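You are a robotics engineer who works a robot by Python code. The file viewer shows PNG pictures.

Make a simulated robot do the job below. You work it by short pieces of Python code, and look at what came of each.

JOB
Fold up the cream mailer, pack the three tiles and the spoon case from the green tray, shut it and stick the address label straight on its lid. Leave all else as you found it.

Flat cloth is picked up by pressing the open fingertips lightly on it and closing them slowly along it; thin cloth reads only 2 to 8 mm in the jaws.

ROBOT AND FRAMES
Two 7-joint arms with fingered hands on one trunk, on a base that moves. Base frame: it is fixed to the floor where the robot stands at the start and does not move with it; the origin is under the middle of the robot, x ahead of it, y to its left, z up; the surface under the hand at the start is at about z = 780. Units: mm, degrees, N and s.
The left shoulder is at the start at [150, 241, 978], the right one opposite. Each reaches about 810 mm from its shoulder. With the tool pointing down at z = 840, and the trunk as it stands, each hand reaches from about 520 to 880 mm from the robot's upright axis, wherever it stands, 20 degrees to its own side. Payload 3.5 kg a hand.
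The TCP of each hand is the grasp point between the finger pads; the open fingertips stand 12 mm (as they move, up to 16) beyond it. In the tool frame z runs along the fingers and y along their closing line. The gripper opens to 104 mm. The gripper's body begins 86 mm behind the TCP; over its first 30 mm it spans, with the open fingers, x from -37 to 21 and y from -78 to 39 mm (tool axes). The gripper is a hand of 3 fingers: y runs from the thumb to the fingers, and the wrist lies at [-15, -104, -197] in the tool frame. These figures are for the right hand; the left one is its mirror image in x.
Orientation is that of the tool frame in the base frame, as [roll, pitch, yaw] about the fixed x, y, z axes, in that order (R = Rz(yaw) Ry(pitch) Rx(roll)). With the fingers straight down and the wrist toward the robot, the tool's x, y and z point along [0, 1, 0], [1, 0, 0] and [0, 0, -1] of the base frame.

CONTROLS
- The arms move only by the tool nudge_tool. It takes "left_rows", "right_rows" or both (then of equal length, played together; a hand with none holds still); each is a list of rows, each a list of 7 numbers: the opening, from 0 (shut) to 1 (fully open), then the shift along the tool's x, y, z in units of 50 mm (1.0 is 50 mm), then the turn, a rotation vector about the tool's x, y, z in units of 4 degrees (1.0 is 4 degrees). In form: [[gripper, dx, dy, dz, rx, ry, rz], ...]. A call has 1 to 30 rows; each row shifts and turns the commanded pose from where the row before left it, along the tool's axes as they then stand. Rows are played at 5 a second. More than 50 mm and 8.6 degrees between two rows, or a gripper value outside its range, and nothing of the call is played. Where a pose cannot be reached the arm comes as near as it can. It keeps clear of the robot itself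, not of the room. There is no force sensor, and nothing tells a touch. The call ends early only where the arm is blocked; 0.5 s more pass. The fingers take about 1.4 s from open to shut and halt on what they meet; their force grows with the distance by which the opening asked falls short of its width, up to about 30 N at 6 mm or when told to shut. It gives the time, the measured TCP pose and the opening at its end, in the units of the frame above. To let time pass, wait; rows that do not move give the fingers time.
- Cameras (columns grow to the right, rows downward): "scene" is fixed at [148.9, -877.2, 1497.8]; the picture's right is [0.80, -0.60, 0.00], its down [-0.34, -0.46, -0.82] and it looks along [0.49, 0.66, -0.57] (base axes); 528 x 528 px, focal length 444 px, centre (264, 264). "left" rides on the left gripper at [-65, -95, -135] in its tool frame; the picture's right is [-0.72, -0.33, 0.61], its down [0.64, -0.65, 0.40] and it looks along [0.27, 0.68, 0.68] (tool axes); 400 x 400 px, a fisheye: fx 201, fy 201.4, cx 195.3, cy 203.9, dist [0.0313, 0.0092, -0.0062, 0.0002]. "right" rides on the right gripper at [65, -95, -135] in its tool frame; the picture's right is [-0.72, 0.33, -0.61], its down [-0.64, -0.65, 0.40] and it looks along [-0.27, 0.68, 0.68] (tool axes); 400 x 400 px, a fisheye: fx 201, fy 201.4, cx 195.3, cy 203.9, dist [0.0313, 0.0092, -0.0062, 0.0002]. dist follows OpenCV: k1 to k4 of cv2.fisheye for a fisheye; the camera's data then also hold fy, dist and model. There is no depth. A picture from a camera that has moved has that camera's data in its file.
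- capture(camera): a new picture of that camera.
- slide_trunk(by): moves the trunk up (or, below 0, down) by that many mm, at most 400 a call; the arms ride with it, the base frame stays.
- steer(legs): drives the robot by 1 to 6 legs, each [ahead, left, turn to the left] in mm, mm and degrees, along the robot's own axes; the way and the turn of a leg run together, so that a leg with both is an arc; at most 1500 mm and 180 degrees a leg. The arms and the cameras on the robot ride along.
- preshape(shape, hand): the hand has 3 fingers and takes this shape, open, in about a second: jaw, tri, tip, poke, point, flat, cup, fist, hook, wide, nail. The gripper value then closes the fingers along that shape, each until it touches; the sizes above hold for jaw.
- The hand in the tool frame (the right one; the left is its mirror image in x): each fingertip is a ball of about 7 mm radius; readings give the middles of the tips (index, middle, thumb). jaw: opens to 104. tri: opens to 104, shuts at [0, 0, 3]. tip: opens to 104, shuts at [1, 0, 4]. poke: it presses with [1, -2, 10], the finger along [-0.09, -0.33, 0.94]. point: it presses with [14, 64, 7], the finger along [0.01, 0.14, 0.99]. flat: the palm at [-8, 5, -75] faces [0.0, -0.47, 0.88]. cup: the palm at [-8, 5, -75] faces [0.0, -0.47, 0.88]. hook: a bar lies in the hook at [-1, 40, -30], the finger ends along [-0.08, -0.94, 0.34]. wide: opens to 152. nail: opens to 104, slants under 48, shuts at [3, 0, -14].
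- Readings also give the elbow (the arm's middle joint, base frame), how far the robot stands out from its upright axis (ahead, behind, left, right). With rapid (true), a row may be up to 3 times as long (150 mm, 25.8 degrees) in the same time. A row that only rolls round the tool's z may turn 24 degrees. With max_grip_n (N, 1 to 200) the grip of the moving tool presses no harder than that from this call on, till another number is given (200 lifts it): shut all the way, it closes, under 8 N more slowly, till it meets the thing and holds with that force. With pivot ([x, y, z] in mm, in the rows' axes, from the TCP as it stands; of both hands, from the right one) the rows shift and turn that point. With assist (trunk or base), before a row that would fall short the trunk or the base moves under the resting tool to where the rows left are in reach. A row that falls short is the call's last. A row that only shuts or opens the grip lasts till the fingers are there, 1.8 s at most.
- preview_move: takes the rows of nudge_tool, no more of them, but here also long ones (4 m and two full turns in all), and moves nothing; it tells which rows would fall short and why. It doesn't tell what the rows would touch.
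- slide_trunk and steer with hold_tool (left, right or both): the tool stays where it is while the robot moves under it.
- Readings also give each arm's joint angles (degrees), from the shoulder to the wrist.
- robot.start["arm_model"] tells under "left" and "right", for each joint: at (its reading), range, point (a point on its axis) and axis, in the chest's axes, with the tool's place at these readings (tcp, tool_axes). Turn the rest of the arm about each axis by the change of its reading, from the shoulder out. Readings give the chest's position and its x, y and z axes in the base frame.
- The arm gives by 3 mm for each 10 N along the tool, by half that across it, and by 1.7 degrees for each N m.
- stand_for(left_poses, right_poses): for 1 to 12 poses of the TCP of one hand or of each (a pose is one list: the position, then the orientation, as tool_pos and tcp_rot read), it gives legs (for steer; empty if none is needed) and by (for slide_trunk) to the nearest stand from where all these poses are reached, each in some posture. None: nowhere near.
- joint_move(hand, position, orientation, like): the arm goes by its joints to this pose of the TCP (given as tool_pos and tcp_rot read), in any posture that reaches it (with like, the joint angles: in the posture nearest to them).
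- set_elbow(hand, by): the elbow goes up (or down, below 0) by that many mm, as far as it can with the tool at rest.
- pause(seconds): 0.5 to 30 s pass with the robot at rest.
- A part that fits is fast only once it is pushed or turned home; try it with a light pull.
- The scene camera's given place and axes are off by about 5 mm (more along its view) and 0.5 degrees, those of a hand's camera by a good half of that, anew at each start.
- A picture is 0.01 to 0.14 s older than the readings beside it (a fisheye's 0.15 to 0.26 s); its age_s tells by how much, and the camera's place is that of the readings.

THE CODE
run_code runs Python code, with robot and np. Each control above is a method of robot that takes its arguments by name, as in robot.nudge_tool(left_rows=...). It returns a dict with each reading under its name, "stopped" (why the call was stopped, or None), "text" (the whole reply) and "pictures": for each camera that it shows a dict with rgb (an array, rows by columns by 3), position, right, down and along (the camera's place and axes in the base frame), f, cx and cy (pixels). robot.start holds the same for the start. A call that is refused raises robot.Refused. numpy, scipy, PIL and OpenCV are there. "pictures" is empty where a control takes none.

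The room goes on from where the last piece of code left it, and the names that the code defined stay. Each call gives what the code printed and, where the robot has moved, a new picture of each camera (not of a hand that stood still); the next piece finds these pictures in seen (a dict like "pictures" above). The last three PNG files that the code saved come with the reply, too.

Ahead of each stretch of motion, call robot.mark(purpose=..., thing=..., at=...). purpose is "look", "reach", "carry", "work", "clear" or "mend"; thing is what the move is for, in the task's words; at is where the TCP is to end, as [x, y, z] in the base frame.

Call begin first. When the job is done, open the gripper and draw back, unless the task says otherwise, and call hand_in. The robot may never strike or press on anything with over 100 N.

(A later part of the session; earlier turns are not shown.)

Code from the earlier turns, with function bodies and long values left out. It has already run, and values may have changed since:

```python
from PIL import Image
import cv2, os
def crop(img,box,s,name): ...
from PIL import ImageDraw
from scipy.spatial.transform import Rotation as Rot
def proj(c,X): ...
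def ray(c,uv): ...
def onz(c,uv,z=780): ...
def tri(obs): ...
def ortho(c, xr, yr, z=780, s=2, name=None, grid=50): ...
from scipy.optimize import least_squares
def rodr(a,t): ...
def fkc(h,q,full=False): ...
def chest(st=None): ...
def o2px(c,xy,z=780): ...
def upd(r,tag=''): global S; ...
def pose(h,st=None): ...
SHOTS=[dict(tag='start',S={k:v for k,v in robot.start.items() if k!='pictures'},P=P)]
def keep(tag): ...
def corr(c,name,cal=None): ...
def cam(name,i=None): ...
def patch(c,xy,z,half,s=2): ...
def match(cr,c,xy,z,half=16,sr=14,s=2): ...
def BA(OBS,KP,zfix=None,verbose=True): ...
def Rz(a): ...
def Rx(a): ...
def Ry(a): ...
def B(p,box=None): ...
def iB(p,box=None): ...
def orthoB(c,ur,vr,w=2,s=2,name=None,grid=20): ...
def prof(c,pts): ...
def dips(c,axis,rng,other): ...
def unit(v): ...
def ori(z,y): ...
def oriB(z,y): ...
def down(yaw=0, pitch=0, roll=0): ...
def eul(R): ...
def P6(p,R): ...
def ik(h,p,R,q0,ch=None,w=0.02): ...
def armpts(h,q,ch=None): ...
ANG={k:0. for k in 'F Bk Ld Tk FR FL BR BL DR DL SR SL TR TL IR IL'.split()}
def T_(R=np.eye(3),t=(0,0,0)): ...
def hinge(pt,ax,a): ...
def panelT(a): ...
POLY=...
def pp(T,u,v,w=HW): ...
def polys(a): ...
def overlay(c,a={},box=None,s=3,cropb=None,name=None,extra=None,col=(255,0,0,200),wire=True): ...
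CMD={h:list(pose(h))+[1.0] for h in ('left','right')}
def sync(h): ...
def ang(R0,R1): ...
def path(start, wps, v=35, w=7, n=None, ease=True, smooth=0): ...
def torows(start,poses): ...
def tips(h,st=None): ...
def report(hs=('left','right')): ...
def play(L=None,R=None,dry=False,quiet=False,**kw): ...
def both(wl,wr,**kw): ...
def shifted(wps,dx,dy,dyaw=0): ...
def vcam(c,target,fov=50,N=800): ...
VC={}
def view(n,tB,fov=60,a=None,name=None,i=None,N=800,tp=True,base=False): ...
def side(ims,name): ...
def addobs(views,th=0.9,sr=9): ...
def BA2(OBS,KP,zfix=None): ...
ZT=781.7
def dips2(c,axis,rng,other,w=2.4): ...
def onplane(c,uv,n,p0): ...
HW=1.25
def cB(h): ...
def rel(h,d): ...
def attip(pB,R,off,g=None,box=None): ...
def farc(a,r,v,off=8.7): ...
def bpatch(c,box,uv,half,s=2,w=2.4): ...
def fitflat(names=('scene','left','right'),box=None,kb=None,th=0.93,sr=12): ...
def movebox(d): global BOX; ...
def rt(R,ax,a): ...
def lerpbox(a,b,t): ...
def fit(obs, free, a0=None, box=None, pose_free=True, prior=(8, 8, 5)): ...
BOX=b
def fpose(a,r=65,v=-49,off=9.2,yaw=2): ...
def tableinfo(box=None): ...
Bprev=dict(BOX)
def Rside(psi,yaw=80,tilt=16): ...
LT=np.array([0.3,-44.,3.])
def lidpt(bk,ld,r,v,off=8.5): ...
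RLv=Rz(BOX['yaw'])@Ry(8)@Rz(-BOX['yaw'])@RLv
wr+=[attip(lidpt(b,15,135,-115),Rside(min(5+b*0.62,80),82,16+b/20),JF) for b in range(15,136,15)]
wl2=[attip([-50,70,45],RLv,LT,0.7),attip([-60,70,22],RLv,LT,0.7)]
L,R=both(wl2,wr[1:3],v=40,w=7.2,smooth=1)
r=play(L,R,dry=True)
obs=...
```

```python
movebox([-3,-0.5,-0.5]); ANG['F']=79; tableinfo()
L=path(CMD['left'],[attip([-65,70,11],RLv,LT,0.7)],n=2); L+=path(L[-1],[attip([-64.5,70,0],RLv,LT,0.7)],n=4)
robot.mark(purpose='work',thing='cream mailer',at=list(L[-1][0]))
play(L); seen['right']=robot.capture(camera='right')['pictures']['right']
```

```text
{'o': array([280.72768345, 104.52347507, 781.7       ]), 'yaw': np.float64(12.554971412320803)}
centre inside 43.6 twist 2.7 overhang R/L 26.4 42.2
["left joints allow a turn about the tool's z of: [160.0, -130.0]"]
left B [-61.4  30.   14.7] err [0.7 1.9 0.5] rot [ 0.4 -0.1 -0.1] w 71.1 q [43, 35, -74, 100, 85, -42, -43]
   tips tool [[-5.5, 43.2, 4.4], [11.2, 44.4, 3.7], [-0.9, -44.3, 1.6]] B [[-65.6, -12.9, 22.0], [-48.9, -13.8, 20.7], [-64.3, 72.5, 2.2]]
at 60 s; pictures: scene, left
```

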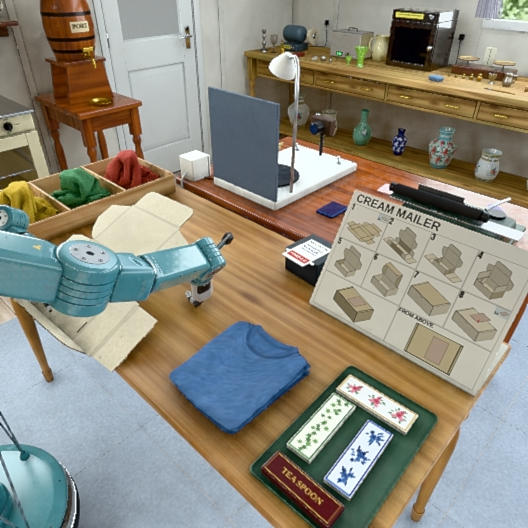

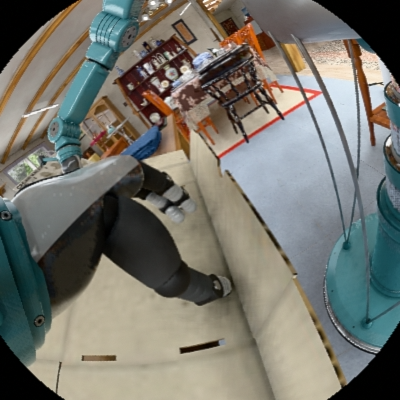

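```python
keep('lever')
side([view('right',[160,-120,20],100,{}),view('scene',[160,-60,30],30,{})],'a.png')
```

```text
at 60 s; pictures: a.png
```

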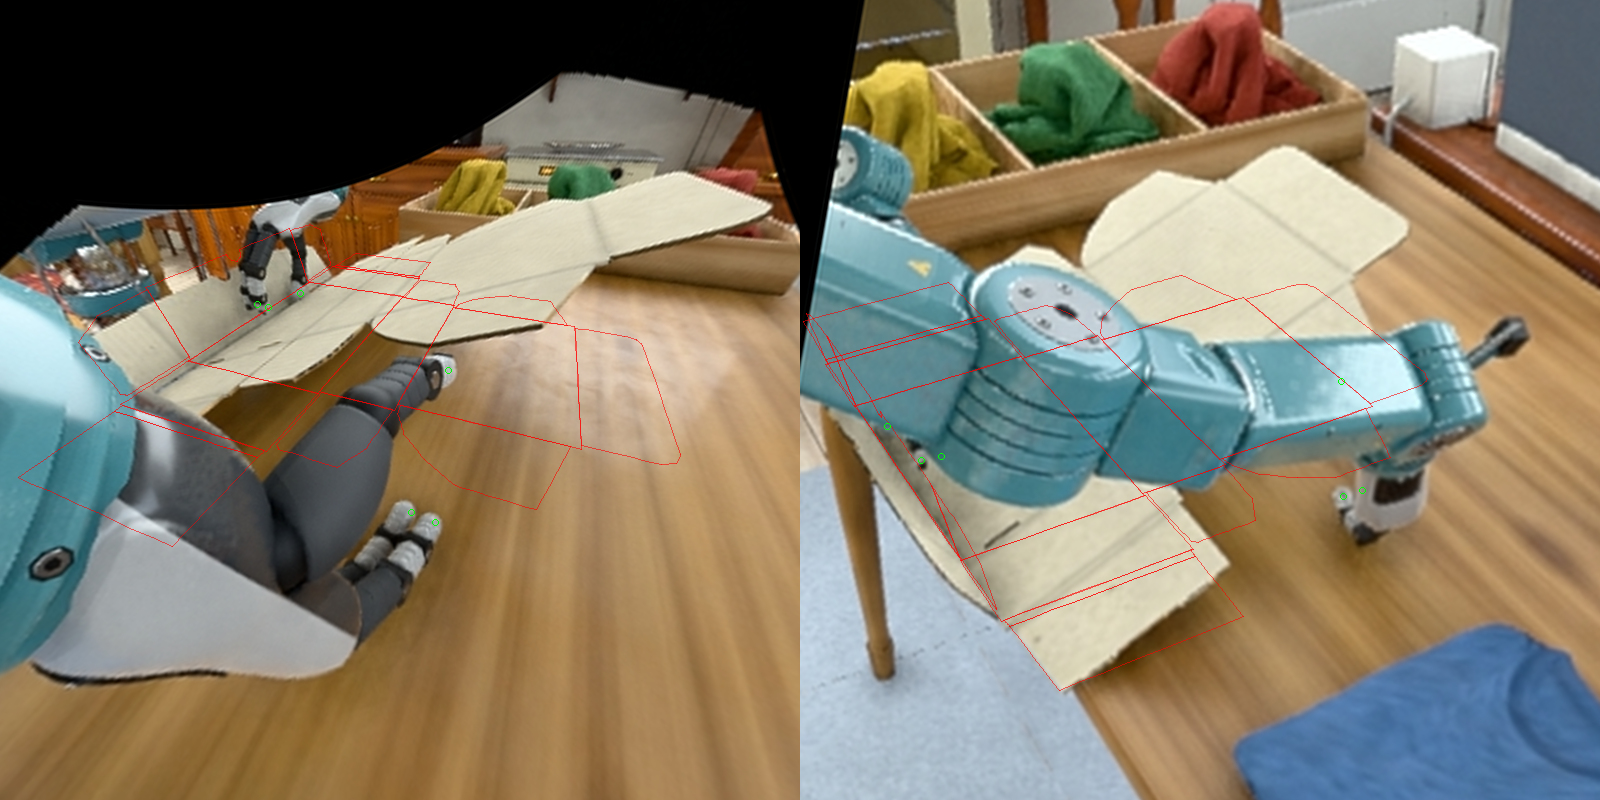

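```python
def toolortho(i,camn,h,yr=(-170,110),zr=(-260,30),s=3,x=0):
    c=cam(camn,i); p,R=pose(h,SHOTS[i]['S'])
    Y,Z=np.meshgrid(np.arange(yr[0],yr[1],1/s),np.arange(zr[0],zr[1],1/s))
    uv=proj(c,np.stack([Y*0+x,Y,Z],-1)@R.T+p).astype(np.float32)
    im=Image.fromarray(cv2.remap(c['rgb'],uv[...,0],uv[...,1],cv2.INTER_CUBIC)); d=ImageDraw.Draw(im,'RGBA')
    for y in range(-160,110,20): d.line([((y-yr[0])*s,0),((y-yr[0])*s,im.height)],fill=(255,0,0,60)); d.text(((y-yr[0])*s+2,2),str(y),fill=(255,0,0,255))
    for z in range(-240,30,20): d.line([(0,(z-zr[0])*s),(im.width,(z-zr[0])*s)],fill=(255,0,0,60)); d.text((2,(z-zr[0])*s),str(z),fill=(255,0,0,255))
    return im
tags=[s['tag'] for s in SHOTS]; print(list(enumerate(tags)))
side([toolortho(tags.index('dragged'),'right','left'),toolortho(tags.index('F132'),'left','right')],'a.png')
side([toolortho(0,'scene','left'),toolortho(tags.index('pulled3'),'left','right')],'b.png')
```

```text
[(0, 'start'), (1, 'trunk up'), (2, 'stand1'), (3, 'hover1'), (4, 'down1'), (5, 'slide1'), (6, 'lift1'), (7, 'dragged'), (8, 'drag2'), (9, 'hooked'), (10, 'pull1'), (11, 'pull2'), (12, 'stand2'), (13, 'underF'), (14, 'F120'), (15, 'F rel'), (16, 'F132'), (17, 'F rel2'), (18, 'pulled3'), (19, 'prelever'), (20, 'lever')]
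at 60 s; pictures: a.png, b.png
```

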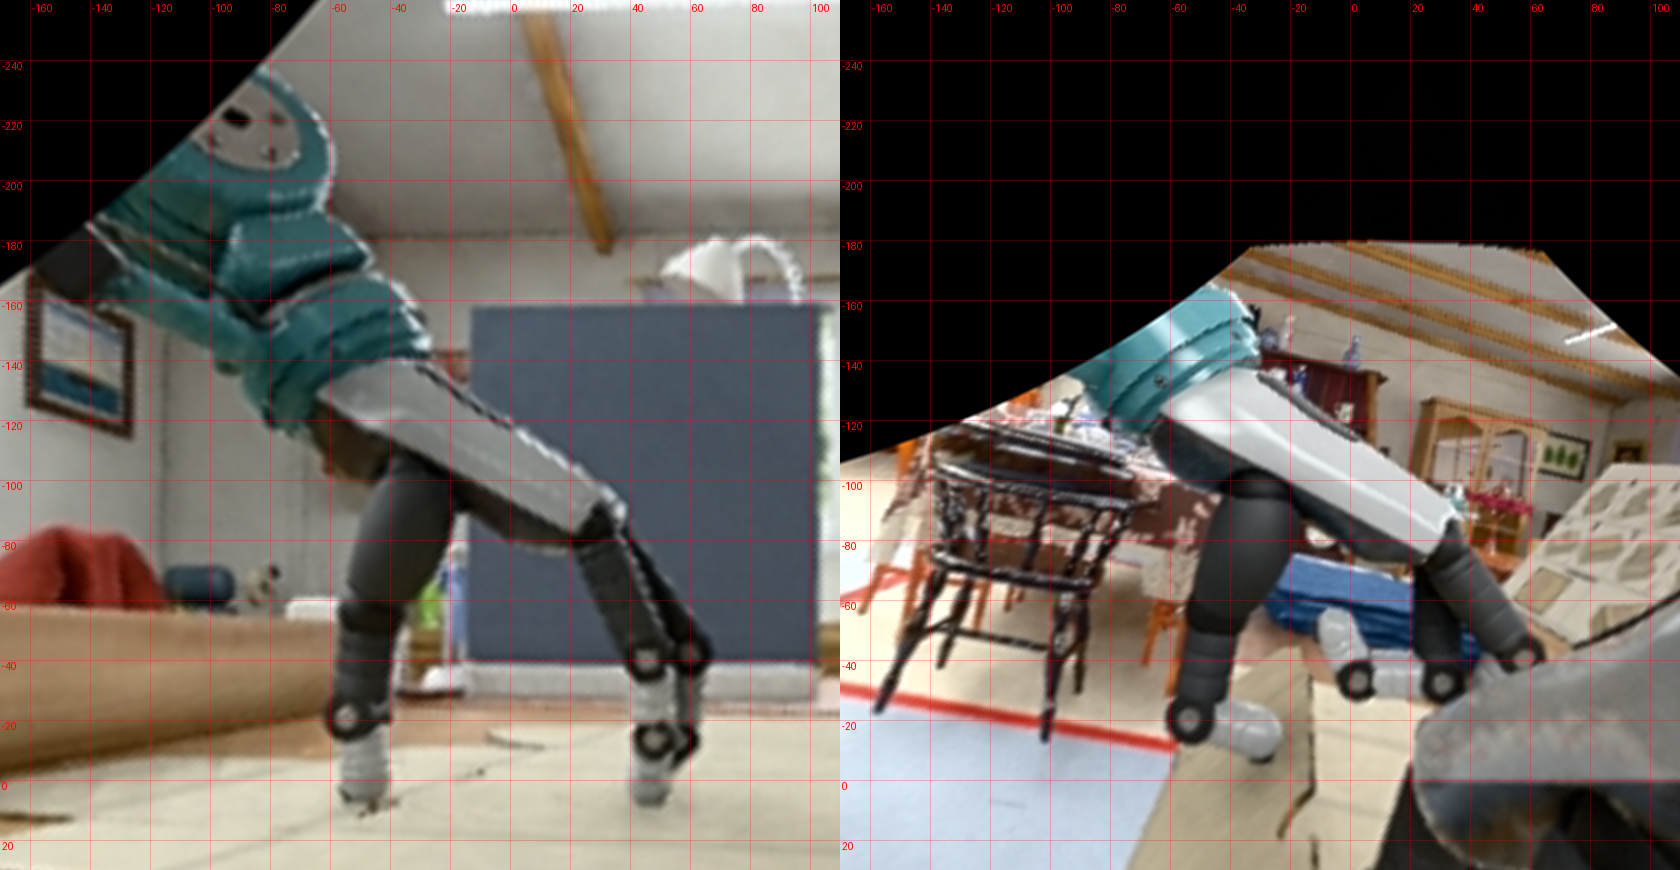

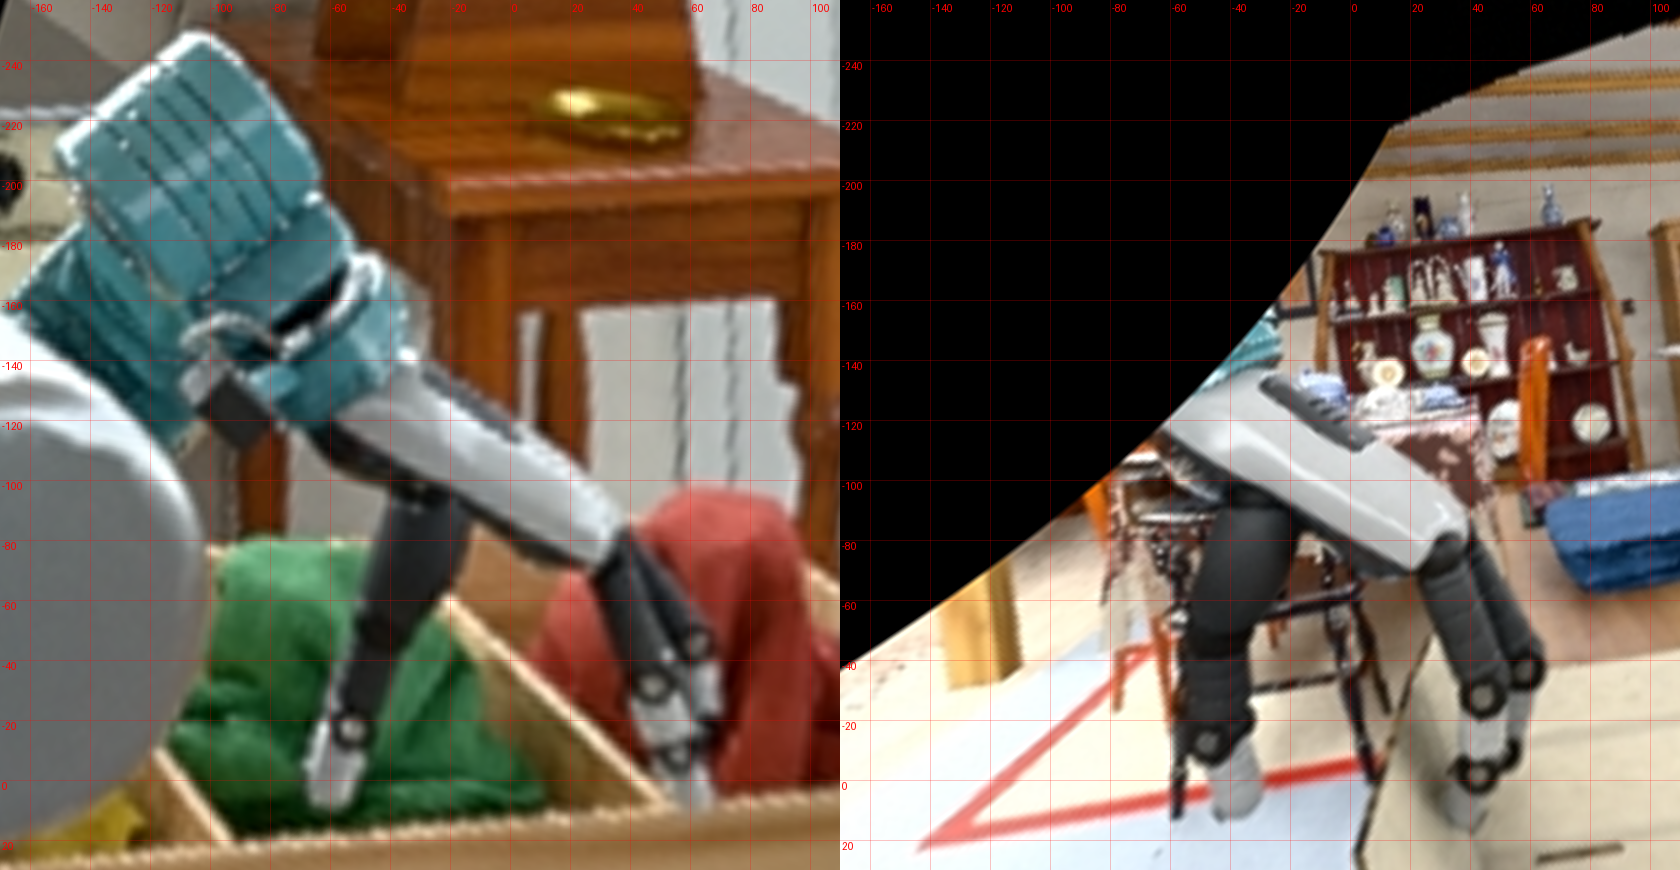

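```python
from matplotlib.path import Path as MPath
```

```text
Traceback (most recent call last):
  File "code52", line 2, in <module>
    from matplotlib.path import Path as MPath
ModuleNotFoundError: No module named 'matplotlib'
at 60 s; pictures: none, as the robot has not moved
```

```python
def handsph(h,g):
    t=7+52*g; I=lambda v:np.interp(t,[7,37,46,59],v)
    ch={'index':[([9,28,-80],10),([8,I([33,45,47,52]),I([-35,-36,-37,-40])],9),([6,I([19,43,48,58]),-12],8),([6,t,3.5],7)],
        'middle':[([-13,31,-83],10),([-12,I([43,56,58,63]),I([-39,-42,-43,-46])],9),([-11,I([22,48,54,63]),-14],8),([-11,t,4],7)],
        'thumb':[([6,-30,-90],15),([3,I([-36,-44,-46,-44]),-52],11),([1,I([-24,-48,-53,-56]),-17],9),([0,-t,3],7.5)],
        'palm1':[([6,25,-86],14),([4,-50,-123],18)],'palm2':[([-20,25,-86],14),([-22,-50,-123],18)],
        'wrist':[([-15,-60,-143],34),([-15,-104,-197],48)],'cam':[([20,-72,-143],10),([66,-100,-142],16)]}
    Pn=[];Rn=[];Nn=[]
    for k,L in ch.items():
        for (a,ra),(b,rb) in zip(L,L[1:]):
            n=max(2,int(np.linalg.norm(np.subtract(a,b))/6))
            for s in np.linspace(0,1,n+1): Pn.append(np.array(a)*(1-s)+np.array(b)*s); Rn.append(ra*(1-s)+rb*s); Nn.append(k)
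    Pn=np.array(Pn,float)
    if h=='left': Pn[:,0]*=-1
    return Pn,np.array(Rn),np.array(Nn)
def polydist(Q,poly):
    poly=np.array(poly,float); a=poly; b=np.roll(poly,-1,0); d=b-a
    t=np.clip(((Q[:,None,:2]-a)*d).sum(-1)/(d*d).sum(-1),0,1); e=np.linalg.norm(Q[:,None,:2]-a-t[...,None]*d,axis=-1).min(1)
    x,y=Q[:,0:1],Q[:,1:2]; cr=((a[:,1]>y)!=(b[:,1]>y))&(x<(d[:,0])*(y-a[:,1])/np.where(d[:,1]==0,1e-9,d[:,1])+a[:,0])
    e=np.where(cr.sum(1)%2==1,0,e); return np.hypot(e,np.maximum(np.abs(Q[:,2]-HW)-1.25,0))
def clear(h,x,a={},th=6,G=None,box=None):
    Pn,Rn,Nn=handsph(h,x[2] if len(x)>2 and x[2] is not None else CMD[h][2]); W=Pn@x[1].T+x[0]; X=iB(W,box); out={}
    tb=np.where((W-[228.6,149.6,0])@Rz(9.9)[:,0]>-Rn*0.7,X[:,2]+1-Rn,99); i=tb.argmin()
    if tb[i]<th: out['table']=(Nn[i],tb[i])
    for k,T in panelT(a).items():
        if G is not None: T=G@T
        Q=(X-T[:3,3])@T[:3,:3]; d=polydist(Q,POLY[k])-Rn
        for nm in set(Nn[d<th]):
            j=np.where(Nn==nm)[0]; i=j[d[j].argmin()]; out[k+':'+nm]=(f'z{Pn[i,2]:.0f}',d[i])
    return ' '.join(f'{k}[{v[0]}]{v[1]:.0f}' for k,v in sorted(out.items()))
def hh(xl,xr):
    a,ra,na=handsph('left',xl[2]); b,rb,nb_=handsph('right',xr[2]); a=a@xl[1].T+xl[0]; b=b@xr[1].T+xr[0]
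    d=np.linalg.norm(a[:,None]-b,axis=-1)-ra[:,None]-rb; i,j=np.unravel_index(d.argmin(),d.shape); return f'{na[i]}-{nb_[j]} {d.min():.0f}'
# tilt of the blank now
def bkpose(b,ld=0,r=102,v=-108,psi=None,g=0.75):
    psi=min(b,20+(b-20)*0.62,95) if psi is None else psi
    Rr=Rside(psi,88,8+b/10); rel_=np.radians(b+ld-psi)
    n=panelT({'Bk':b,'Ld':ld})['Ld'][:3,2]
    tp=np.array([[6,7+52*g,3.5],[-11,7+52*g,4]]); d=iB(tp@Rr.T+BOX['o'])@n; m=d.max()-d.mean()
    return list(attip(lidpt(b,ld,r,v,8.3+m),Rr,tp.mean(0),g))
for b in (30,45,60,75,90,105,120,135,145):
    x=bkpose(b); print(b,iB(x[0]).round(0),clear('right',x,{'Bk':b}))
for lean,u0 in ((28,12),(35,15),(40,22)):
    Rh=Rz(BOX['yaw'])@Ry(-lean)@Rz(-BOX['yaw'])@down(-90,-1.5); xl=list(attip([u0,85,9],Rh,np.array([0,-59,2.]),1.0))
    print(lean,[ (b,clear('left',xl,{'Bk':b},th=3)) for b in (125,135,145)],hh(xl,bkpose(140)))
```

```text
30 [ 151. -103.   87.] DR:index[z-43]-9 DR:middle[z4]0 Ld:index[z4]1 Ld:middle[z4]1
45 [ 131. -102.  105.] DR:index[z-43]-9 DR:middle[z4]0 Ld:index[z4]3 Ld:middle[z4]1
60 [ 106. -102.  118.] DR:index[z-49]-9 DR:middle[z4]0 Ld:index[z4]5 Ld:middle[z4]1
75 [  78. -103.  125.] DR:index[z-62]-8 DR:middle[z4]0 Ld:middle[z4]1
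90 [  48. -104.  125.] DR:index[z-68]-7 DR:middle[z4]0 DR:palm1[z-86]3 Ld:middle[z4]1
105 [  19. -105.  118.] DR:index[z-74]-1 DR:middle[z4]0 DR:palm1[z-86]2 Ld:middle[z4]2
120 [  -8. -107.  105.] DR:middle[z4]0 DR:palm1[z-89]6 Ld:middle[z4]2
135 [ -32. -110.   85.] DR:middle[z4]0 F:thumb[z-4]5 Ld:middle[z4]2
145 [ -45. -111.   71.] DR:middle[z4]0 DR:thumb[z-77]-3 F:thumb[z3]-8 FR:thumb[z-4]-6 Ld:middle[z4]2
28 [(125, 'DL:wrist[z-177]-32 Ld:palm2[z-123]-8 Ld:wrist[z-177]-32 Tk:wrist[z-182]-28 floor:index[z4]-7 floor:middle[z4]0 floor:thumb[z3]-2 table[index]-4'), (135, 'DL:wrist[z-172]-18 Ld:middle[z-83]-8 Ld:palm1[z-123]-12 Ld:palm2[z-86]-11 Ld:wrist[z-143]-19 Tk:wrist[z-177]-15 floor:index[z4]-7 floor:middle[z4]0 floor:thumb[z3]-2 table[index]-4'), (145, 'Bk:middle[z-33]-2 DL:cam[z-143]-11 Ld:cam[z-143]-12 Ld:index[z-80]-9 Ld:middle[z-46]-9 Ld:palm1[z-86]-12 Ld:thumb[z-77]-14 floor:index[z4]-7 floor:middle[z4]0 floor:thumb[z3]-2 table[index]-4')] middle-index 58
35 [(125, 'DL:wrist[z-177]-13 Ld:wrist[z-182]-13 Tk:wrist[z-182]-12 floor:index[z4]-7 floor:middle[z4]2 floor:thumb[z3]-2 table[index]-4'), (135, 'DL:wrist[z-172]-36 Ld:middle[z-83]-0 Ld:palm1[z-123]1 Ld:palm2[z-106]-16 Ld:wrist[z-172]-36 Tk:wrist[z-177]-32 floor:index[z4]-7 floor:middle[z4]2 floor:thumb[z3]-2 table[index]-4'), (145, 'Bk:middle[z-33]-0 DL:cam[z-143]-3 DL:wrist[z-168]2 Ld:cam[z-143]-9 Ld:index[z-80]-1 Ld:middle[z-55]-9 Ld:palm1[z-100]-16 Ld:thumb[z-90]-13 Ld:wrist[z-143]-1 floor:index[z4]-7 floor:middle[z4]2 floor:thumb[z3]-2 table[index]-4')] middle-index 59
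40 [(125, 'DL:wrist[z-182]-3 Ld:wrist[z-182]-3 Tk:wrist[z-182]-2 floor:index[z4]-7 floor:middle[z4]3 floor:thumb[z3]-2 table[index]-4'), (135, 'DL:wrist[z-172]-40 Ld:middle[z-83]2 Ld:palm2[z-123]-18 Ld:wrist[z-172]-40 Tk:wrist[z-177]-33 floor:index[z4]-7 floor:middle[z4]3 floor:thumb[z3]-2 table[index]-4'), (145, 'Bk:middle[z-33]-4 DL:cam[z-143]2 DL:wrist[z-172]-8 Ld:cam[z-143]-5 Ld:index[z-80]2 Ld:middle[z-55]-9 Ld:palm1[z-117]-17 Ld:palm2[z-86]1 Ld:thumb[z-90]-9 Ld:wrist[z-143]-8 Tk:wrist[z-177]-6 floor:index[z4]-7 floor:middle[z4]3 floor:thumb[z3]-2 table[index]-4')] middle-middle 59
at 60 s; pictures: none, as the robot has not moved
```

```python
def rotB(R,M): return Rz(BOX['yaw'])@M@Rz(-BOX['yaw'])@R
def bkpose(b,ld=0,r=100,v=-106,g=None,poke=14):
    psi=np.interp(b,[20,60,100,150],[20,52,76,100]); g=np.interp(b,[20,100,150],[0.75,0.6,0.42]) if g is None else g
    R0=oriB([0,np.cos(np.radians(poke)),np.sin(np.radians(poke))],[0,0,-1])
    Rr=rotB(R0,Rx(-np.interp(b,[20,90,150],[0,4,12]))@Ry(-psi))
    n=panelT({'Bk':b,'Ld':ld})['Ld'][:3,2]
    tp=np.array([[6,7+52*g,3.5],[-11,7+52*g,4]]); d=iB(tp@Rr.T+BOX['o'])@n; m=d.max()-d.mean()
    return list(attip(lidpt(b,ld,r,v,8.3+m),Rr,tp.mean(0),g))
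for b in (20,30,45,60,75,90,105,120,135,145):
    x=bkpose(b); print(b,iB(x[0]).round(0),iB(x[0]+x[1]@[-15,-104,-197]).round(0),clear('right',x,{'Bk':b}))
for lean,u0 in ((30,0),(35,0),(35,10)):
    Rh=rotB(down(-90,1),Ry(-lean)); xl=list(attip([u0,180,9],Rh,np.array([0,-59,2.]),1.0))
    print(lean,u0,[ (b,clear('left',xl,{'Bk':b},th=3)) for b in (125,135,145)],hh(xl,bkpose(140)))
    print(iB(np.array([[-6.3,57.7,3.1],[10.6,58.8,4.1],[0.4,-58.5,1.2]])@xl[1].T+xl[0]).round(1))
```

```text
20 [ 161. -121.   70.] [ 129. -337.  114.] DR:index[z4]0 DR:middle[z4]0 Ld:index[z4]0 Ld:middle[z4]0 table[middle]-5
30 [ 150. -120.   83.] [ 112. -336.  125.] DR:index[z4]1 DR:middle[z4]0 Ld:index[z4]1 Ld:middle[z4]0
45 [ 129. -119.   99.] [  83. -335.  136.] DR:index[z4]2 DR:middle[z4]0 Ld:index[z4]2 Ld:middle[z4]0
60 [ 105. -119.  110.] [  54. -334.  140.] DR:index[z4]3 DR:middle[z4]0 Ld:index[z4]3 Ld:middle[z4]0
75 [  80. -118.  117.] [  26. -334.  141.] DR:index[z4]4 DR:middle[z4]0 Ld:index[z4]4 Ld:middle[z4]0
90 [  54. -118.  117.] [  -1. -334.  136.] DR:index[z4]6 DR:middle[z4]0 Ld:index[z4]6 Ld:middle[z4]0
105 [  29. -118.  112.] [ -27. -333.  130.] DR:middle[z4]0 Ld:middle[z4]0
120 [   6. -117.  101.] [ -48. -333.  120.] DR:middle[z4]0 Ld:middle[z4]0
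135 [ -14. -117.   85.] [ -66. -333.  105.] DR:middle[z4]0 DR:thumb[z-58]4 Ld:middle[z4]0
145 [ -25. -117.   71.] [ -76. -333.   92.] DR:middle[z4]0 DR:thumb[z-52]-3 Ld:middle[z4]0
30 0 [(125, 'DL:wrist[z-143]-2 SL:thumb[z3]-2 floor:index[z4]-3 table[index]0'), (135, 'DL:palm1[z-123]1 DL:palm2[z-112]-17 DL:wrist[z-143]-22 Ld:middle[z-83]3 Ld:palm2[z-89]-10 SL:thumb[z3]-2 floor:index[z4]-3 table[index]0'), (145, 'DL:palm1[z-100]-16 DL:thumb[z-90]-12 Ld:index[z-80]-1 Ld:middle[z-60]-9 Ld:palm1[z-89]-12 SL:thumb[z3]-2 floor:index[z4]-3 table[index]0')] middle-index 151
[[-5.900e+00  6.330e+01  6.700e+00]
 [ 9.200e+00  6.220e+01  1.430e+01]
 [-1.000e-01  1.795e+02  9.900e+00]]
35 0 [(125, 'SL:thumb[z3]-2 floor:index[z4]-3 table[index]0'), (135, 'DL:palm2[z-123]-14 DL:wrist[z-143]-20 Ld:palm2[z-92]-3 SL:thumb[z3]-2 floor:index[z4]-3 table[index]0'), (145, 'DL:palm1[z-120]-18 DL:palm2[z-89]-3 DL:thumb[z-90]-5 DL:wrist[z-143]-7 Ld:middle[z-74]-10 Ld:palm1[z-92]-5 Ld:palm2[z-86]-4 SL:thumb[z3]-2 floor:index[z4]-3 table[index]0')] middle-index 152
[[-5.700e+00  6.330e+01  6.200e+00]
 [ 8.700e+00  6.220e+01  1.500e+01]
 [-1.000e-01  1.795e+02  9.900e+00]]
35 10 [(125, 'DL:wrist[z-143]2 SL:thumb[z3]-2 floor:index[z4]-3 table[index]0'), (135, 'DL:palm2[z-120]-18 DL:wrist[z-143]-22 Ld:middle[z-83]3 Ld:palm2[z-89]-10 SL:thumb[z3]-2 floor:index[z4]-3 table[index]0'), (145, 'DL:palm1[z-106]-16 DL:thumb[z-90]-10 DL:wrist[z-143]-1 Ld:index[z-80]1 Ld:middle[z-55]-9 Ld:palm1[z-89]-10 Ld:palm2[z-86]2 SL:thumb[z3]-2 floor:index[z4]-3 table[index]0')] middle-index 151
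[[  4.3  63.3   6.2]
 [ 18.7  62.2  15. ]
 [  9.9 179.5   9.9]]
at 60 s; pictures: none, as the robot has not moved
```

```python
def Gtilt(t):
    p=iB([228.6,149.6,ZT-1]); ax=Rz(9.9-BOX['yaw'])@[0,-1,0]; return hinge(p,ax,t)
for t in (16,18,20,22,24):
    G=Gtilt(t); print(t,proj(VC['right'],B(pp(G,274,-172,2.5))).round(0),proj(VC['right'],B(pp(G,296,-105,2.5))).round(0),proj(VC['scene'],B(pp(G,72,-273,2.5))).round(0))
x30=bkpose(30); xo=[x30[0]+Rz(BOX['yaw'])@[5,-95,0],x30[1],0.75]
R=path(CMD['right'],[xo,x30],v=22,w=6,smooth=1)
for x in R: print(iB(x[0]).round(0),clear('right',x,{},G=Gtilt(20),th=10))
```

```text
16 [556. 396.] [597. 331.] [436. 579.]
18 [555. 377.] [598. 313.] [435. 575.]
20 [553. 356.] [598. 293.] [433. 571.]
22 [550. 333.] [597. 272.] [431. 567.]
24 [546. 309.] [595. 250.] [428. 564.]
[ 206. -205.   63.] table[middle]6
[ 199. -206.   66.] table[middle]7
[ 192. -208.   69.] table[middle]6
[ 184. -209.   71.] table[middle]6
[ 177. -211.   74.] table[middle]6
[ 169. -212.   77.] table[middle]7
[ 162. -213.   80.] table[middle]9
[ 156. -209.   82.] table[middle]10
[ 154. -193.   83.] 
[ 152. -172.   83.] 
[ 151. -151.   83.] 
[ 150. -133.   83.] 
[ 150. -120.   83.]
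at 60 s; pictures: none, as the robot has not moved
```

```python
Rh=rotB(down(-90,3),Ry(-35)); LT1=np.array([0,-59,2.])
L=path(CMD['left'],[attip([-63,72,14],RLv,LT,0.7)],n=3)
L+=path(L[-1],[attip([-35,110,40],rotB(down(-90,8),Ry(-8)),LT1,0.85),attip([-8,180,30],Rh,LT1,1.0)],v=25,w=7,smooth=1)
L+=path(L[-1],[attip([-6,180,2.5],Rh,LT1,1.0)],n=4)
for x in L[3:]: print(iB(x[0]).round(0),clear('left',x,{},G=Gtilt(10),th=3))
r=play(L,R,dry=True)
if r['text'].startswith('every row'):
    robot.mark(purpose='reach',thing='cream mailer lid',at=list(R[-1][0]))
    play(None,R)
    robot.mark(purpose='work',thing='cream mailer back wall',at=list(L[-1][0]))
    play(L); seen['right']=robot.capture(camera='right')['pictures']['right']
```

```text
[-55.  35.  33.] 
[-47.  42.  40.] 
[-39.  52.  46.] 
[-32.  65.  47.] 
[-26.  81.  43.] 
[-20.  97.  40.] 
[-15. 111.  36.] 
[-11. 121.  34.] 
[-10. 121.  27.] 
[-10. 121.  20.] SL:thumb[z3]0 floor:index[z4]2
[ -9. 121.  14.] SL:thumb[z3]-7 floor:index[z4]-5 floor:middle[z4]2 table[thumb]2
[ -9. 121.   7.] SL:thumb[z-4]-8 floor:index[z4]-5 floor:middle[z4]-5 table[thumb]-5
preview 15 rows: right hand would fall short: row 8 (row 8: the arm is stretched; short by 5.0 mm and 4.0 degrees; another posture of the arm reaches the last pose; with assist the robot looks for a place from which the rows are in reach)
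left fingertips at the last pose, as now bent (base frame): [[252.0, 178.0, 783.0], [266.0, 181.0, 793.0], [239.0, 265.0, 784.0]]
right fingertips at the last pose, as now bent (base frame): [[474.0, 39.0, 829.0], [459.0, 36.0, 821.0], [433.0, 7.0, 904.0]]
at 60 s; pictures: scene
```

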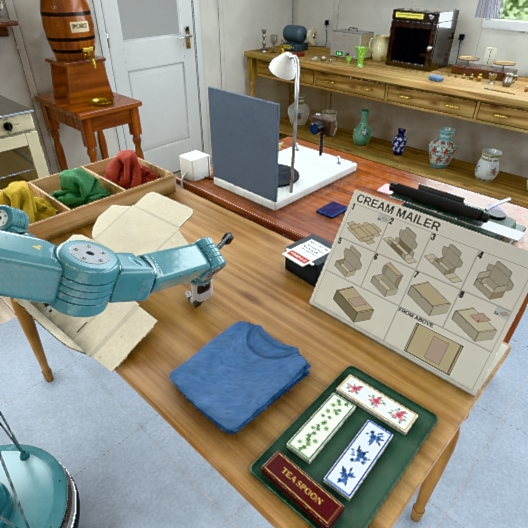

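```python
keep('bk30')
side([view('right',[120,-100,40],100,{'Bk':30}),view('left',[20,60,20],100,{'Bk':30})],'a.png'); view('scene',[100,-40,60],30,{'Bk':30},'b.png')
```

```text
at 60 s; pictures: a.png, b.png
```

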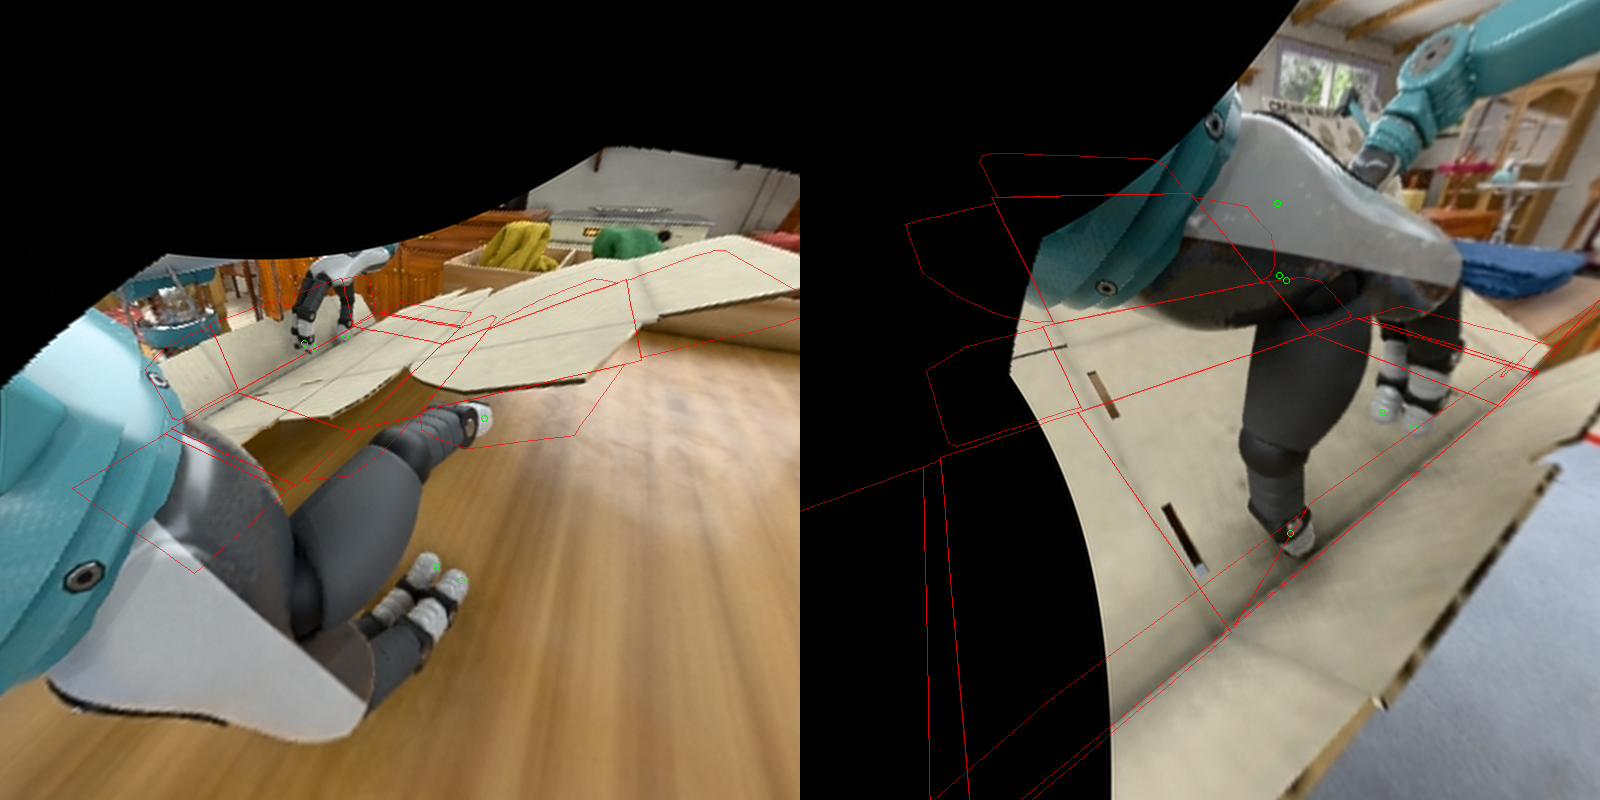

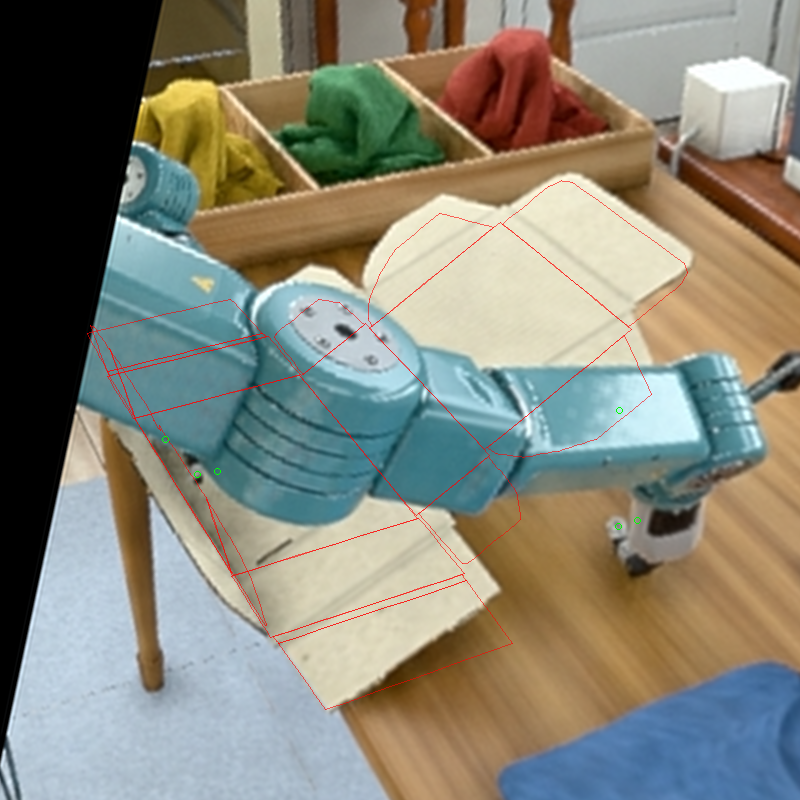

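```python
def bkpose(b,ld=0,r=100,v=-106,g=None,poke=14):
    psi=np.interp(b,[20,60,100,150],[20,52,76,100]); g=np.interp(b,[20,100,150],[0.75,0.6,0.42]) if g is None else g
    R0=oriB([0,np.cos(np.radians(poke)),np.sin(np.radians(poke))],[0,0,-1])
    Rr=rotB(R0,Rx(-np.interp(b,[20,90,150],[0,4,12]))@Ry(-psi)@Rz(np.interp(b,[30,80],[-8,0])))
    n=panelT({'Bk':b,'Ld':ld})['Ld'][:3,2]
    tp=np.array([[6,7+52*g,3.5],[-11,7+52*g,4]]); d=iB(tp@Rr.T+BOX['o'])@n; m=d.max()-d.mean()
    return list(attip(lidpt(b,ld,r,v,8.3+m),Rr,tp.mean(0),g))
x0=bkpose(36); xo=[x0[0]+Rz(BOX['yaw'])@[-5,-85,0],x0[1],0.75]
R=path(CMD['right'],[xo,x0],v=22,w=6,smooth=1)
print([clear('right',x,{},G=Gtilt(23),th=5) for x in R])
SW=[bkpose(b) for b in (40,48,58,69,80,91,102,112,120,126)]
print([clear('right',bkpose(b),{'Bk':b},th=-1) for b in (36,48,60,80)])
r=play(None,R+SW+[bkpose(140)],dry=True)
if r['text'].startswith('every row'):
    robot.mark(purpose='reach',thing='cream mailer lid',at=list(R[-1][0]))
    play(None,R)
    robot.mark(purpose='work',thing='cream mailer back wall',at=list(L[-1][0]))
    play(L); seen['right']=robot.capture(camera='right')['pictures']['right']
```

```text
['', '', '', '', '', '', '', '', '', '', '', '', '']
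['', '', '', '']
preview 24 rows: every row is in reach
right fingertips at the last pose, as now bent (base frame): [[323.0, 11.0, 867.0], [327.0, 9.0, 851.0], [244.0, -32.0, 858.0]]
["right joints allow a turn about the tool's z of: [40.0, -60.0]"]
right B [ 138.7 -119.4   89.7] err [-1.9  0.2  0.7] rot [ 0.1  0.1 -0.3] w 75.7 q [41, 33, -49, 55, 136, -56, 40]
   tips tool [[5.3, 45.2, 3.8], [-11.1, 44.3, 4.1], [0.1, -46.6, 3.2]] B [[168.0, -106.2, 57.2], [153.8, -104.1, 49.2], [113.0, -126.9, 128.0]]
["left joints allow a turn about the tool's z of: [230.0, -70.0]"]
left B [ -9.  119.4  13.8] err [ 0.3 -1.8  7.1] rot [-0.3 -0.7 -0. ] w 96.1 q [30, 49, -69, 118, 22, -30, -27]
   tips tool [[-3.7, 59.9, 1.8], [11.1, 59.3, 4.3], [3.1, -61.5, 0.5]] B [[-12.8, 59.5, 13.2], [0.7, 60.0, 19.8], [-4.3, 180.8, 12.1]]
at 67 s; pictures: scene, right, left
```

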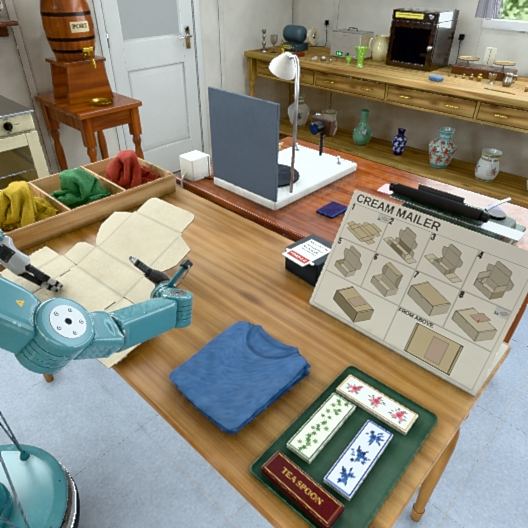

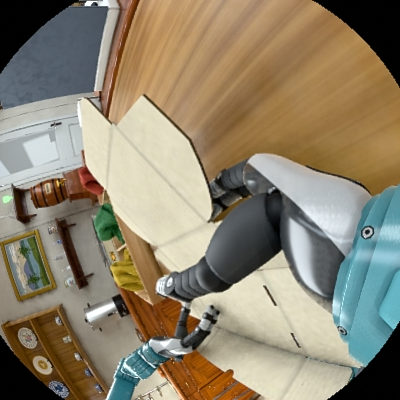

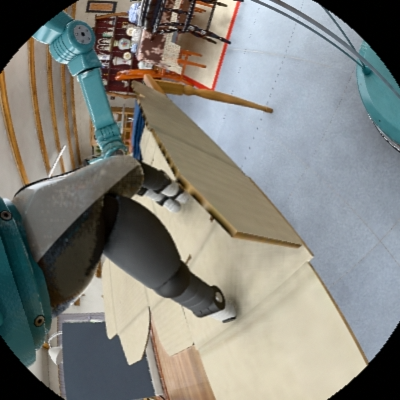

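```python
keep('bk36'); report()
side([view('right',[100,-80,40],110,{'Bk':36}),view('left',[20,120,20],110,{'Bk':36})],'a.png'); view('scene',[100,-40,60],30,{'Bk':36},'b.png')
```

```text
left B [ -9.  119.4  13.8] err [ 0.3 -1.8  7.1] rot [-0.3 -0.7 -0. ] w 96.1 q [30, 49, -69, 118, 22, -30, -27]
   tips tool [[-3.7, 59.9, 1.8], [11.1, 59.3, 4.3], [3.1, -61.5, 0.5]] B [[-12.8, 59.5, 13.2], [0.7, 60.0, 19.8], [-4.3, 180.8, 12.1]]
right B [ 138.  -118.6   89.4] err [-2.8  0.9  0.4] rot [ 0.   0.1 -0.2] w 74.6 q [41, 33, -49, 55, 136, -56, 40]
   tips tool [[5.5, 47.4, 3.7], [-11.1, 44.3, 4.1], [0.1, -46.6, 3.2]] B [[168.6, -104.9, 55.2], [153.0, -103.3, 48.9], [112.3, -126.0, 127.7]]
at 67 s; pictures: a.png, b.png
```

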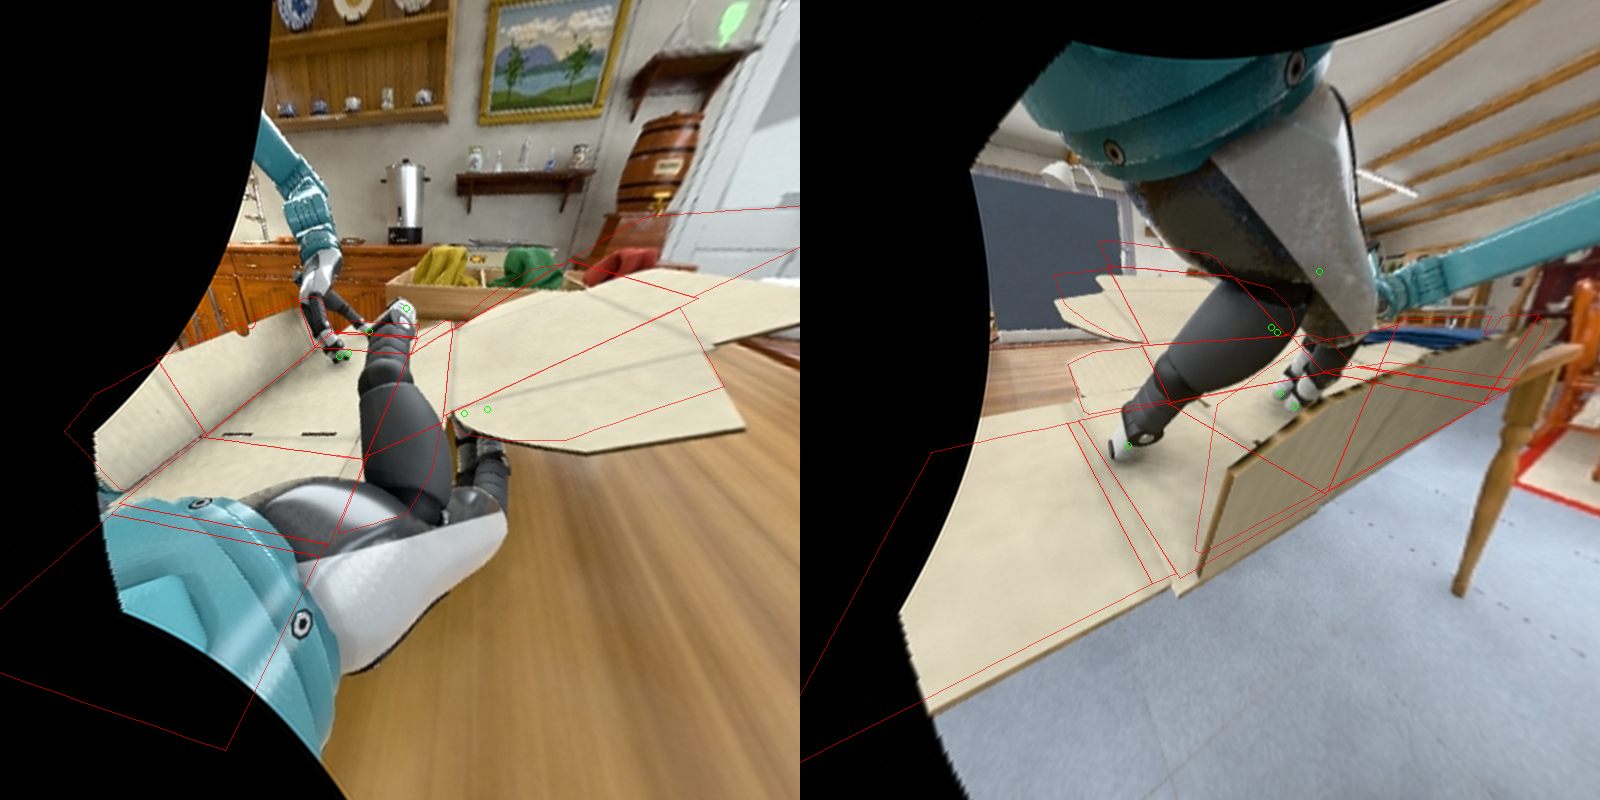

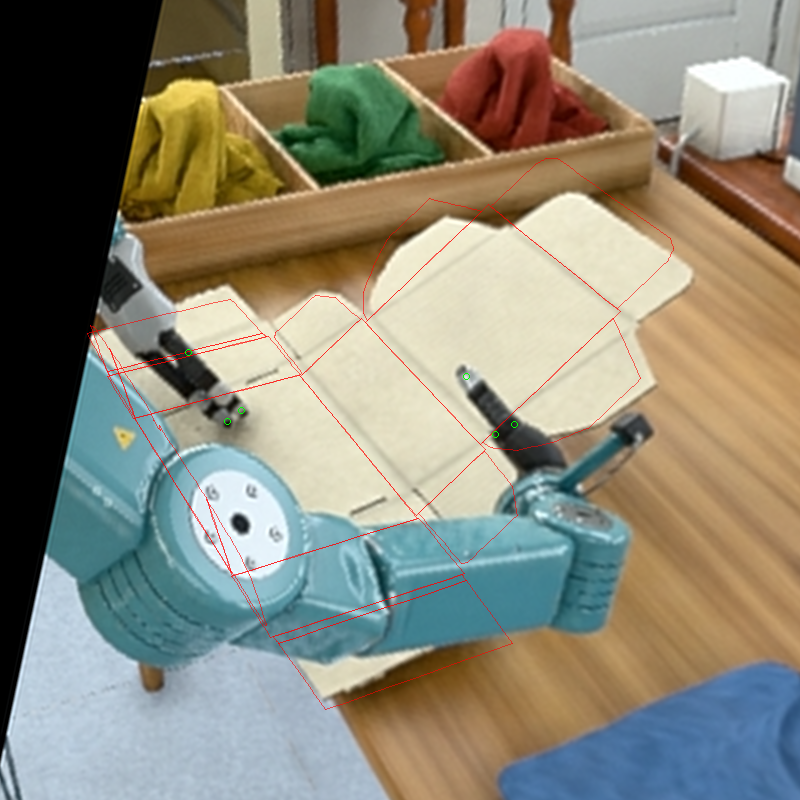

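```python
def fit2(obs,free,a0=None,t0=0):
    a0={**ANG,**(a0 or {})}
    rays=[(VC[o[0]]['position'],ray(VC[o[0]],o[1])) for o in obs]
    def res(x):
        b=dict(o=B([x[0],x[1],0]),yaw=BOX['yaw']+x[2]); T=panelT({**a0,**dict(zip(free,x[4:]))}); r=[]
        p0=np.array([228.6,149.6,ZT-1]); G=hinge(p0,Rz(9.9)@[0,-1,0],x[3])
        for o,(p,w) in zip(obs,rays):
            X=(G@np.r_[B(pp(T[o[2]],*o[3]),b),1])[:3]; r+=list(np.cross(X-p,w)/(0.7+np.linalg.norm(X-p)/600))
        return np.concatenate([r,x[:3]/[8,8,5],(x[4:]-[a0[k] for k in free])/40])
    s=least_squares(res,np.r_[0,0,0,t0,[a0[k] for k in free]],loss='soft_l1'); print(s.x.round(1),free,np.linalg.norm(s.fun[:3*len(obs)].reshape(-1,3),axis=1).round(1)); return s.x
obs=[('right',(745,428),'DR',(274,-172,2.5)),('right',(590,452),'DR',(220,-172,2.5)),('right',(713,345),'DR',(296,-105,2.5)),('right',(303,434),'floor',(25,-109.5,2.5)),('right',(335,434),'floor',(57,-109.5,2.5)),('right',(222,434),'floor',(-57,-109.5,2.5)),
('scene',(351,513),'floor',(25,-109.5,2.5)),('scene',(386,499),'floor',(57,-109.5,2.5)),('scene',(414,489),'floor',(79,-113.6,2.5)),('scene',(278,371),'floor',(57,109.5,2.5)),('scene',(655,382),'DR',(274,-172,2.5)),('scene',(449,217),'DL',(274,172,2.5)),('scene',(329,697),'IR',(-72,-273,2.5)),
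('left',(379,596),'SL',(-78,191.5,2.5)),('left',(132,713),'IL',(-72,273,2.5)),('left',(427,469),'FL',(-136,186,1.2)),('left',(255,305),'DL',(274,172,2.5))]
x=fit2(obs,['Bk','Ld','F','SL','SR'],{'Bk':15},10)
```

```text
[  0.4  -1.5  -0.8  10.7  15.1  -4.4  77.2 -14.2   4.9] ['Bk', 'Ld', 'F', 'SL', 'SR'] [ 4.4  0.6  1.9  0.6  1.5  2.9  1.7  0.8  1.2  1.6  3.2  1.9  3.8  4.9
 15.4  3.7 12. ]
at 67 s; pictures: none, as the robot has not moved
```

```python
def fit6(obs,free,a0=None):
    a0={**ANG,**(a0 or {})}
    rays=[(VC[o[0]]['position'],ray(VC[o[0]],o[1])) for o in obs]
    def GG(x): return T_(Rot.from_euler('xyz',x[3:6],degrees=True).as_matrix(),x[:3])
    def res(x):
        T=panelT({**a0,**dict(zip(free,x[6:]))}); r=[]; G=GG(x)
        for o,(p,w) in zip(obs,rays):
            X=B(pp(G@T[o[2]],*o[3])); sg=0.7+np.linalg.norm(X-p)/600
            if len(o)==4: r+=list(np.cross(X-p,w)/sg)
            else:
                Y=B(pp(G@T[o[2]],*o[4])); n=unit(np.cross(Y-X,w)); r+=[(X-p)@n/sg,0,0]
        return np.concatenate([r,x[:6]/[15,15,15,15,15,15],(x[6:]-[a0[k] for k in free])/40])
    s=least_squares(res,np.r_[np.zeros(6),[a0[k] for k in free]],loss='soft_l1'); print('pos',s.x[:3].round(1),'rpy',s.x[3:6].round(1),dict(zip(free,s.x[6:].round(1).tolist())),np.linalg.norm(s.fun[:3*len(obs)].reshape(-1,3),axis=1).round(1)); return GG(s.x),{**a0,**dict(zip(free,s.x[6:]))}
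G,a=fit6(obs,['Bk','Ld','F','SL','SR'],{'Bk':15})
T=panelT(a)
for k,p in [('floor',(-76,-116)),('floor',(76,-116)),('floor',(-76,116)),('floor',(76,116)),('floor',(-45,116)),('floor',(-12,60)),('IL',(72,273)),('IL',(-72,273)),('SL',(-4,180)),('IR',(-72,-273))]: print(k,p,pp(G@T[k],*p,0).round(1))
```

```text
pos [-0.2 -3.3  6.7] rpy [-2.4 -8.9 -0.6] {'Bk': 11.2, 'Ld': 4.5, 'F': 80.1, 'SL': -9.4, 'SR': 1.8} [ 5.3  2.1  1.5  1.1  1.3  1.2  1.5  1.1  1.5  1.7  2.5  1.5  2.9  5.3
 15.9  0.1  5. ]
floor (-76, -116) [ -77.2 -118.4   -0.3]
floor (76, -116) [  73.  -119.9   23.2]
floor (-76, 116) [-73.3 113.4  -9.8]
floor (76, 116) [ 76.8 111.8  13.7]
floor (-45, 116) [-42.7 113.1  -5. ]
floor (-12, 60) [-11.   56.8   2.4]
IL (72, 273) [ 79.4 265.3 -18.4]
IL (-72, 273) [-62.9 266.8 -40.7]
SL (-4, 180) [  0.4 175.1 -11.5]
IR (-72, -273) [ -76.6 -275.    11.6]
at 67 s; pictures: none, as the robot has not moved
```

```python
Rh=rotB(down(-90,2),Ry(-38))
L=path(CMD['left'],[attip([-4,178,30],Rh,LT1,1.0),attip([21,176,36],Rh,LT1,1.0)],v=16,smooth=0)
L+=path(L[-1],[attip([20,176,2.5],Rh,LT1,1.0)],n=5)
print([(b,clear('left',L[-1],{'Bk':b},th=0)) for b in (120,125,130,135)])
robot.mark(purpose='mend',thing='cream mailer back wall',at=list(L[-1][0]))
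play(L); seen['right']=robot.capture(camera='right')['pictures']['right']; report(('right',))
```

```text
[(120, 'SL:thumb[z3]-8 floor:index[z4]-7 table[index]-5'), (125, 'SL:thumb[z3]-8 floor:index[z4]-7 table[index]-5'), (130, 'DL:palm2[z-123]-3 DL:wrist[z-143]-10 SL:thumb[z3]-8 floor:index[z4]-7 table[index]-5'), (135, 'DL:palm2[z-123]-17 DL:wrist[z-143]-23 Ld:palm2[z-92]-8 SL:thumb[z3]-8 floor:index[z4]-7 table[index]-5')]
["left joints allow a turn about the tool's z of: [230.0, -70.0]"]
left B [ 19.7 115.3  10.8] err [ 2.5 -1.2  5.1] rot [-0.8 -0.5  0.2] w 98.7 q [31, 46, -68, 113, 21, -29, -28]
   tips tool [[-4.0, 61.2, 1.9], [11.1, 59.3, 4.3], [3.2, -59.1, 0.9]] B [[16.6, 54.1, 9.4], [30.0, 56.0, 16.8], [23.9, 174.4, 9.6]]
right B [ 139.2 -120.    89.4] err [-1.3 -0.2  0.4] rot [-0.1  0.2 -0.4] w 76.0 q [41, 33, -49, 55, 136, -56, 40]
   tips tool [[4.7, 44.6, 4.2], [-10.7, 46.2, 4.1], [0.1, -46.6, 3.2]] B [[167.5, -106.5, 57.0], [155.5, -104.4, 47.5], [113.7, -127.3, 127.8]]
at 69 s; pictures: scene, left
```

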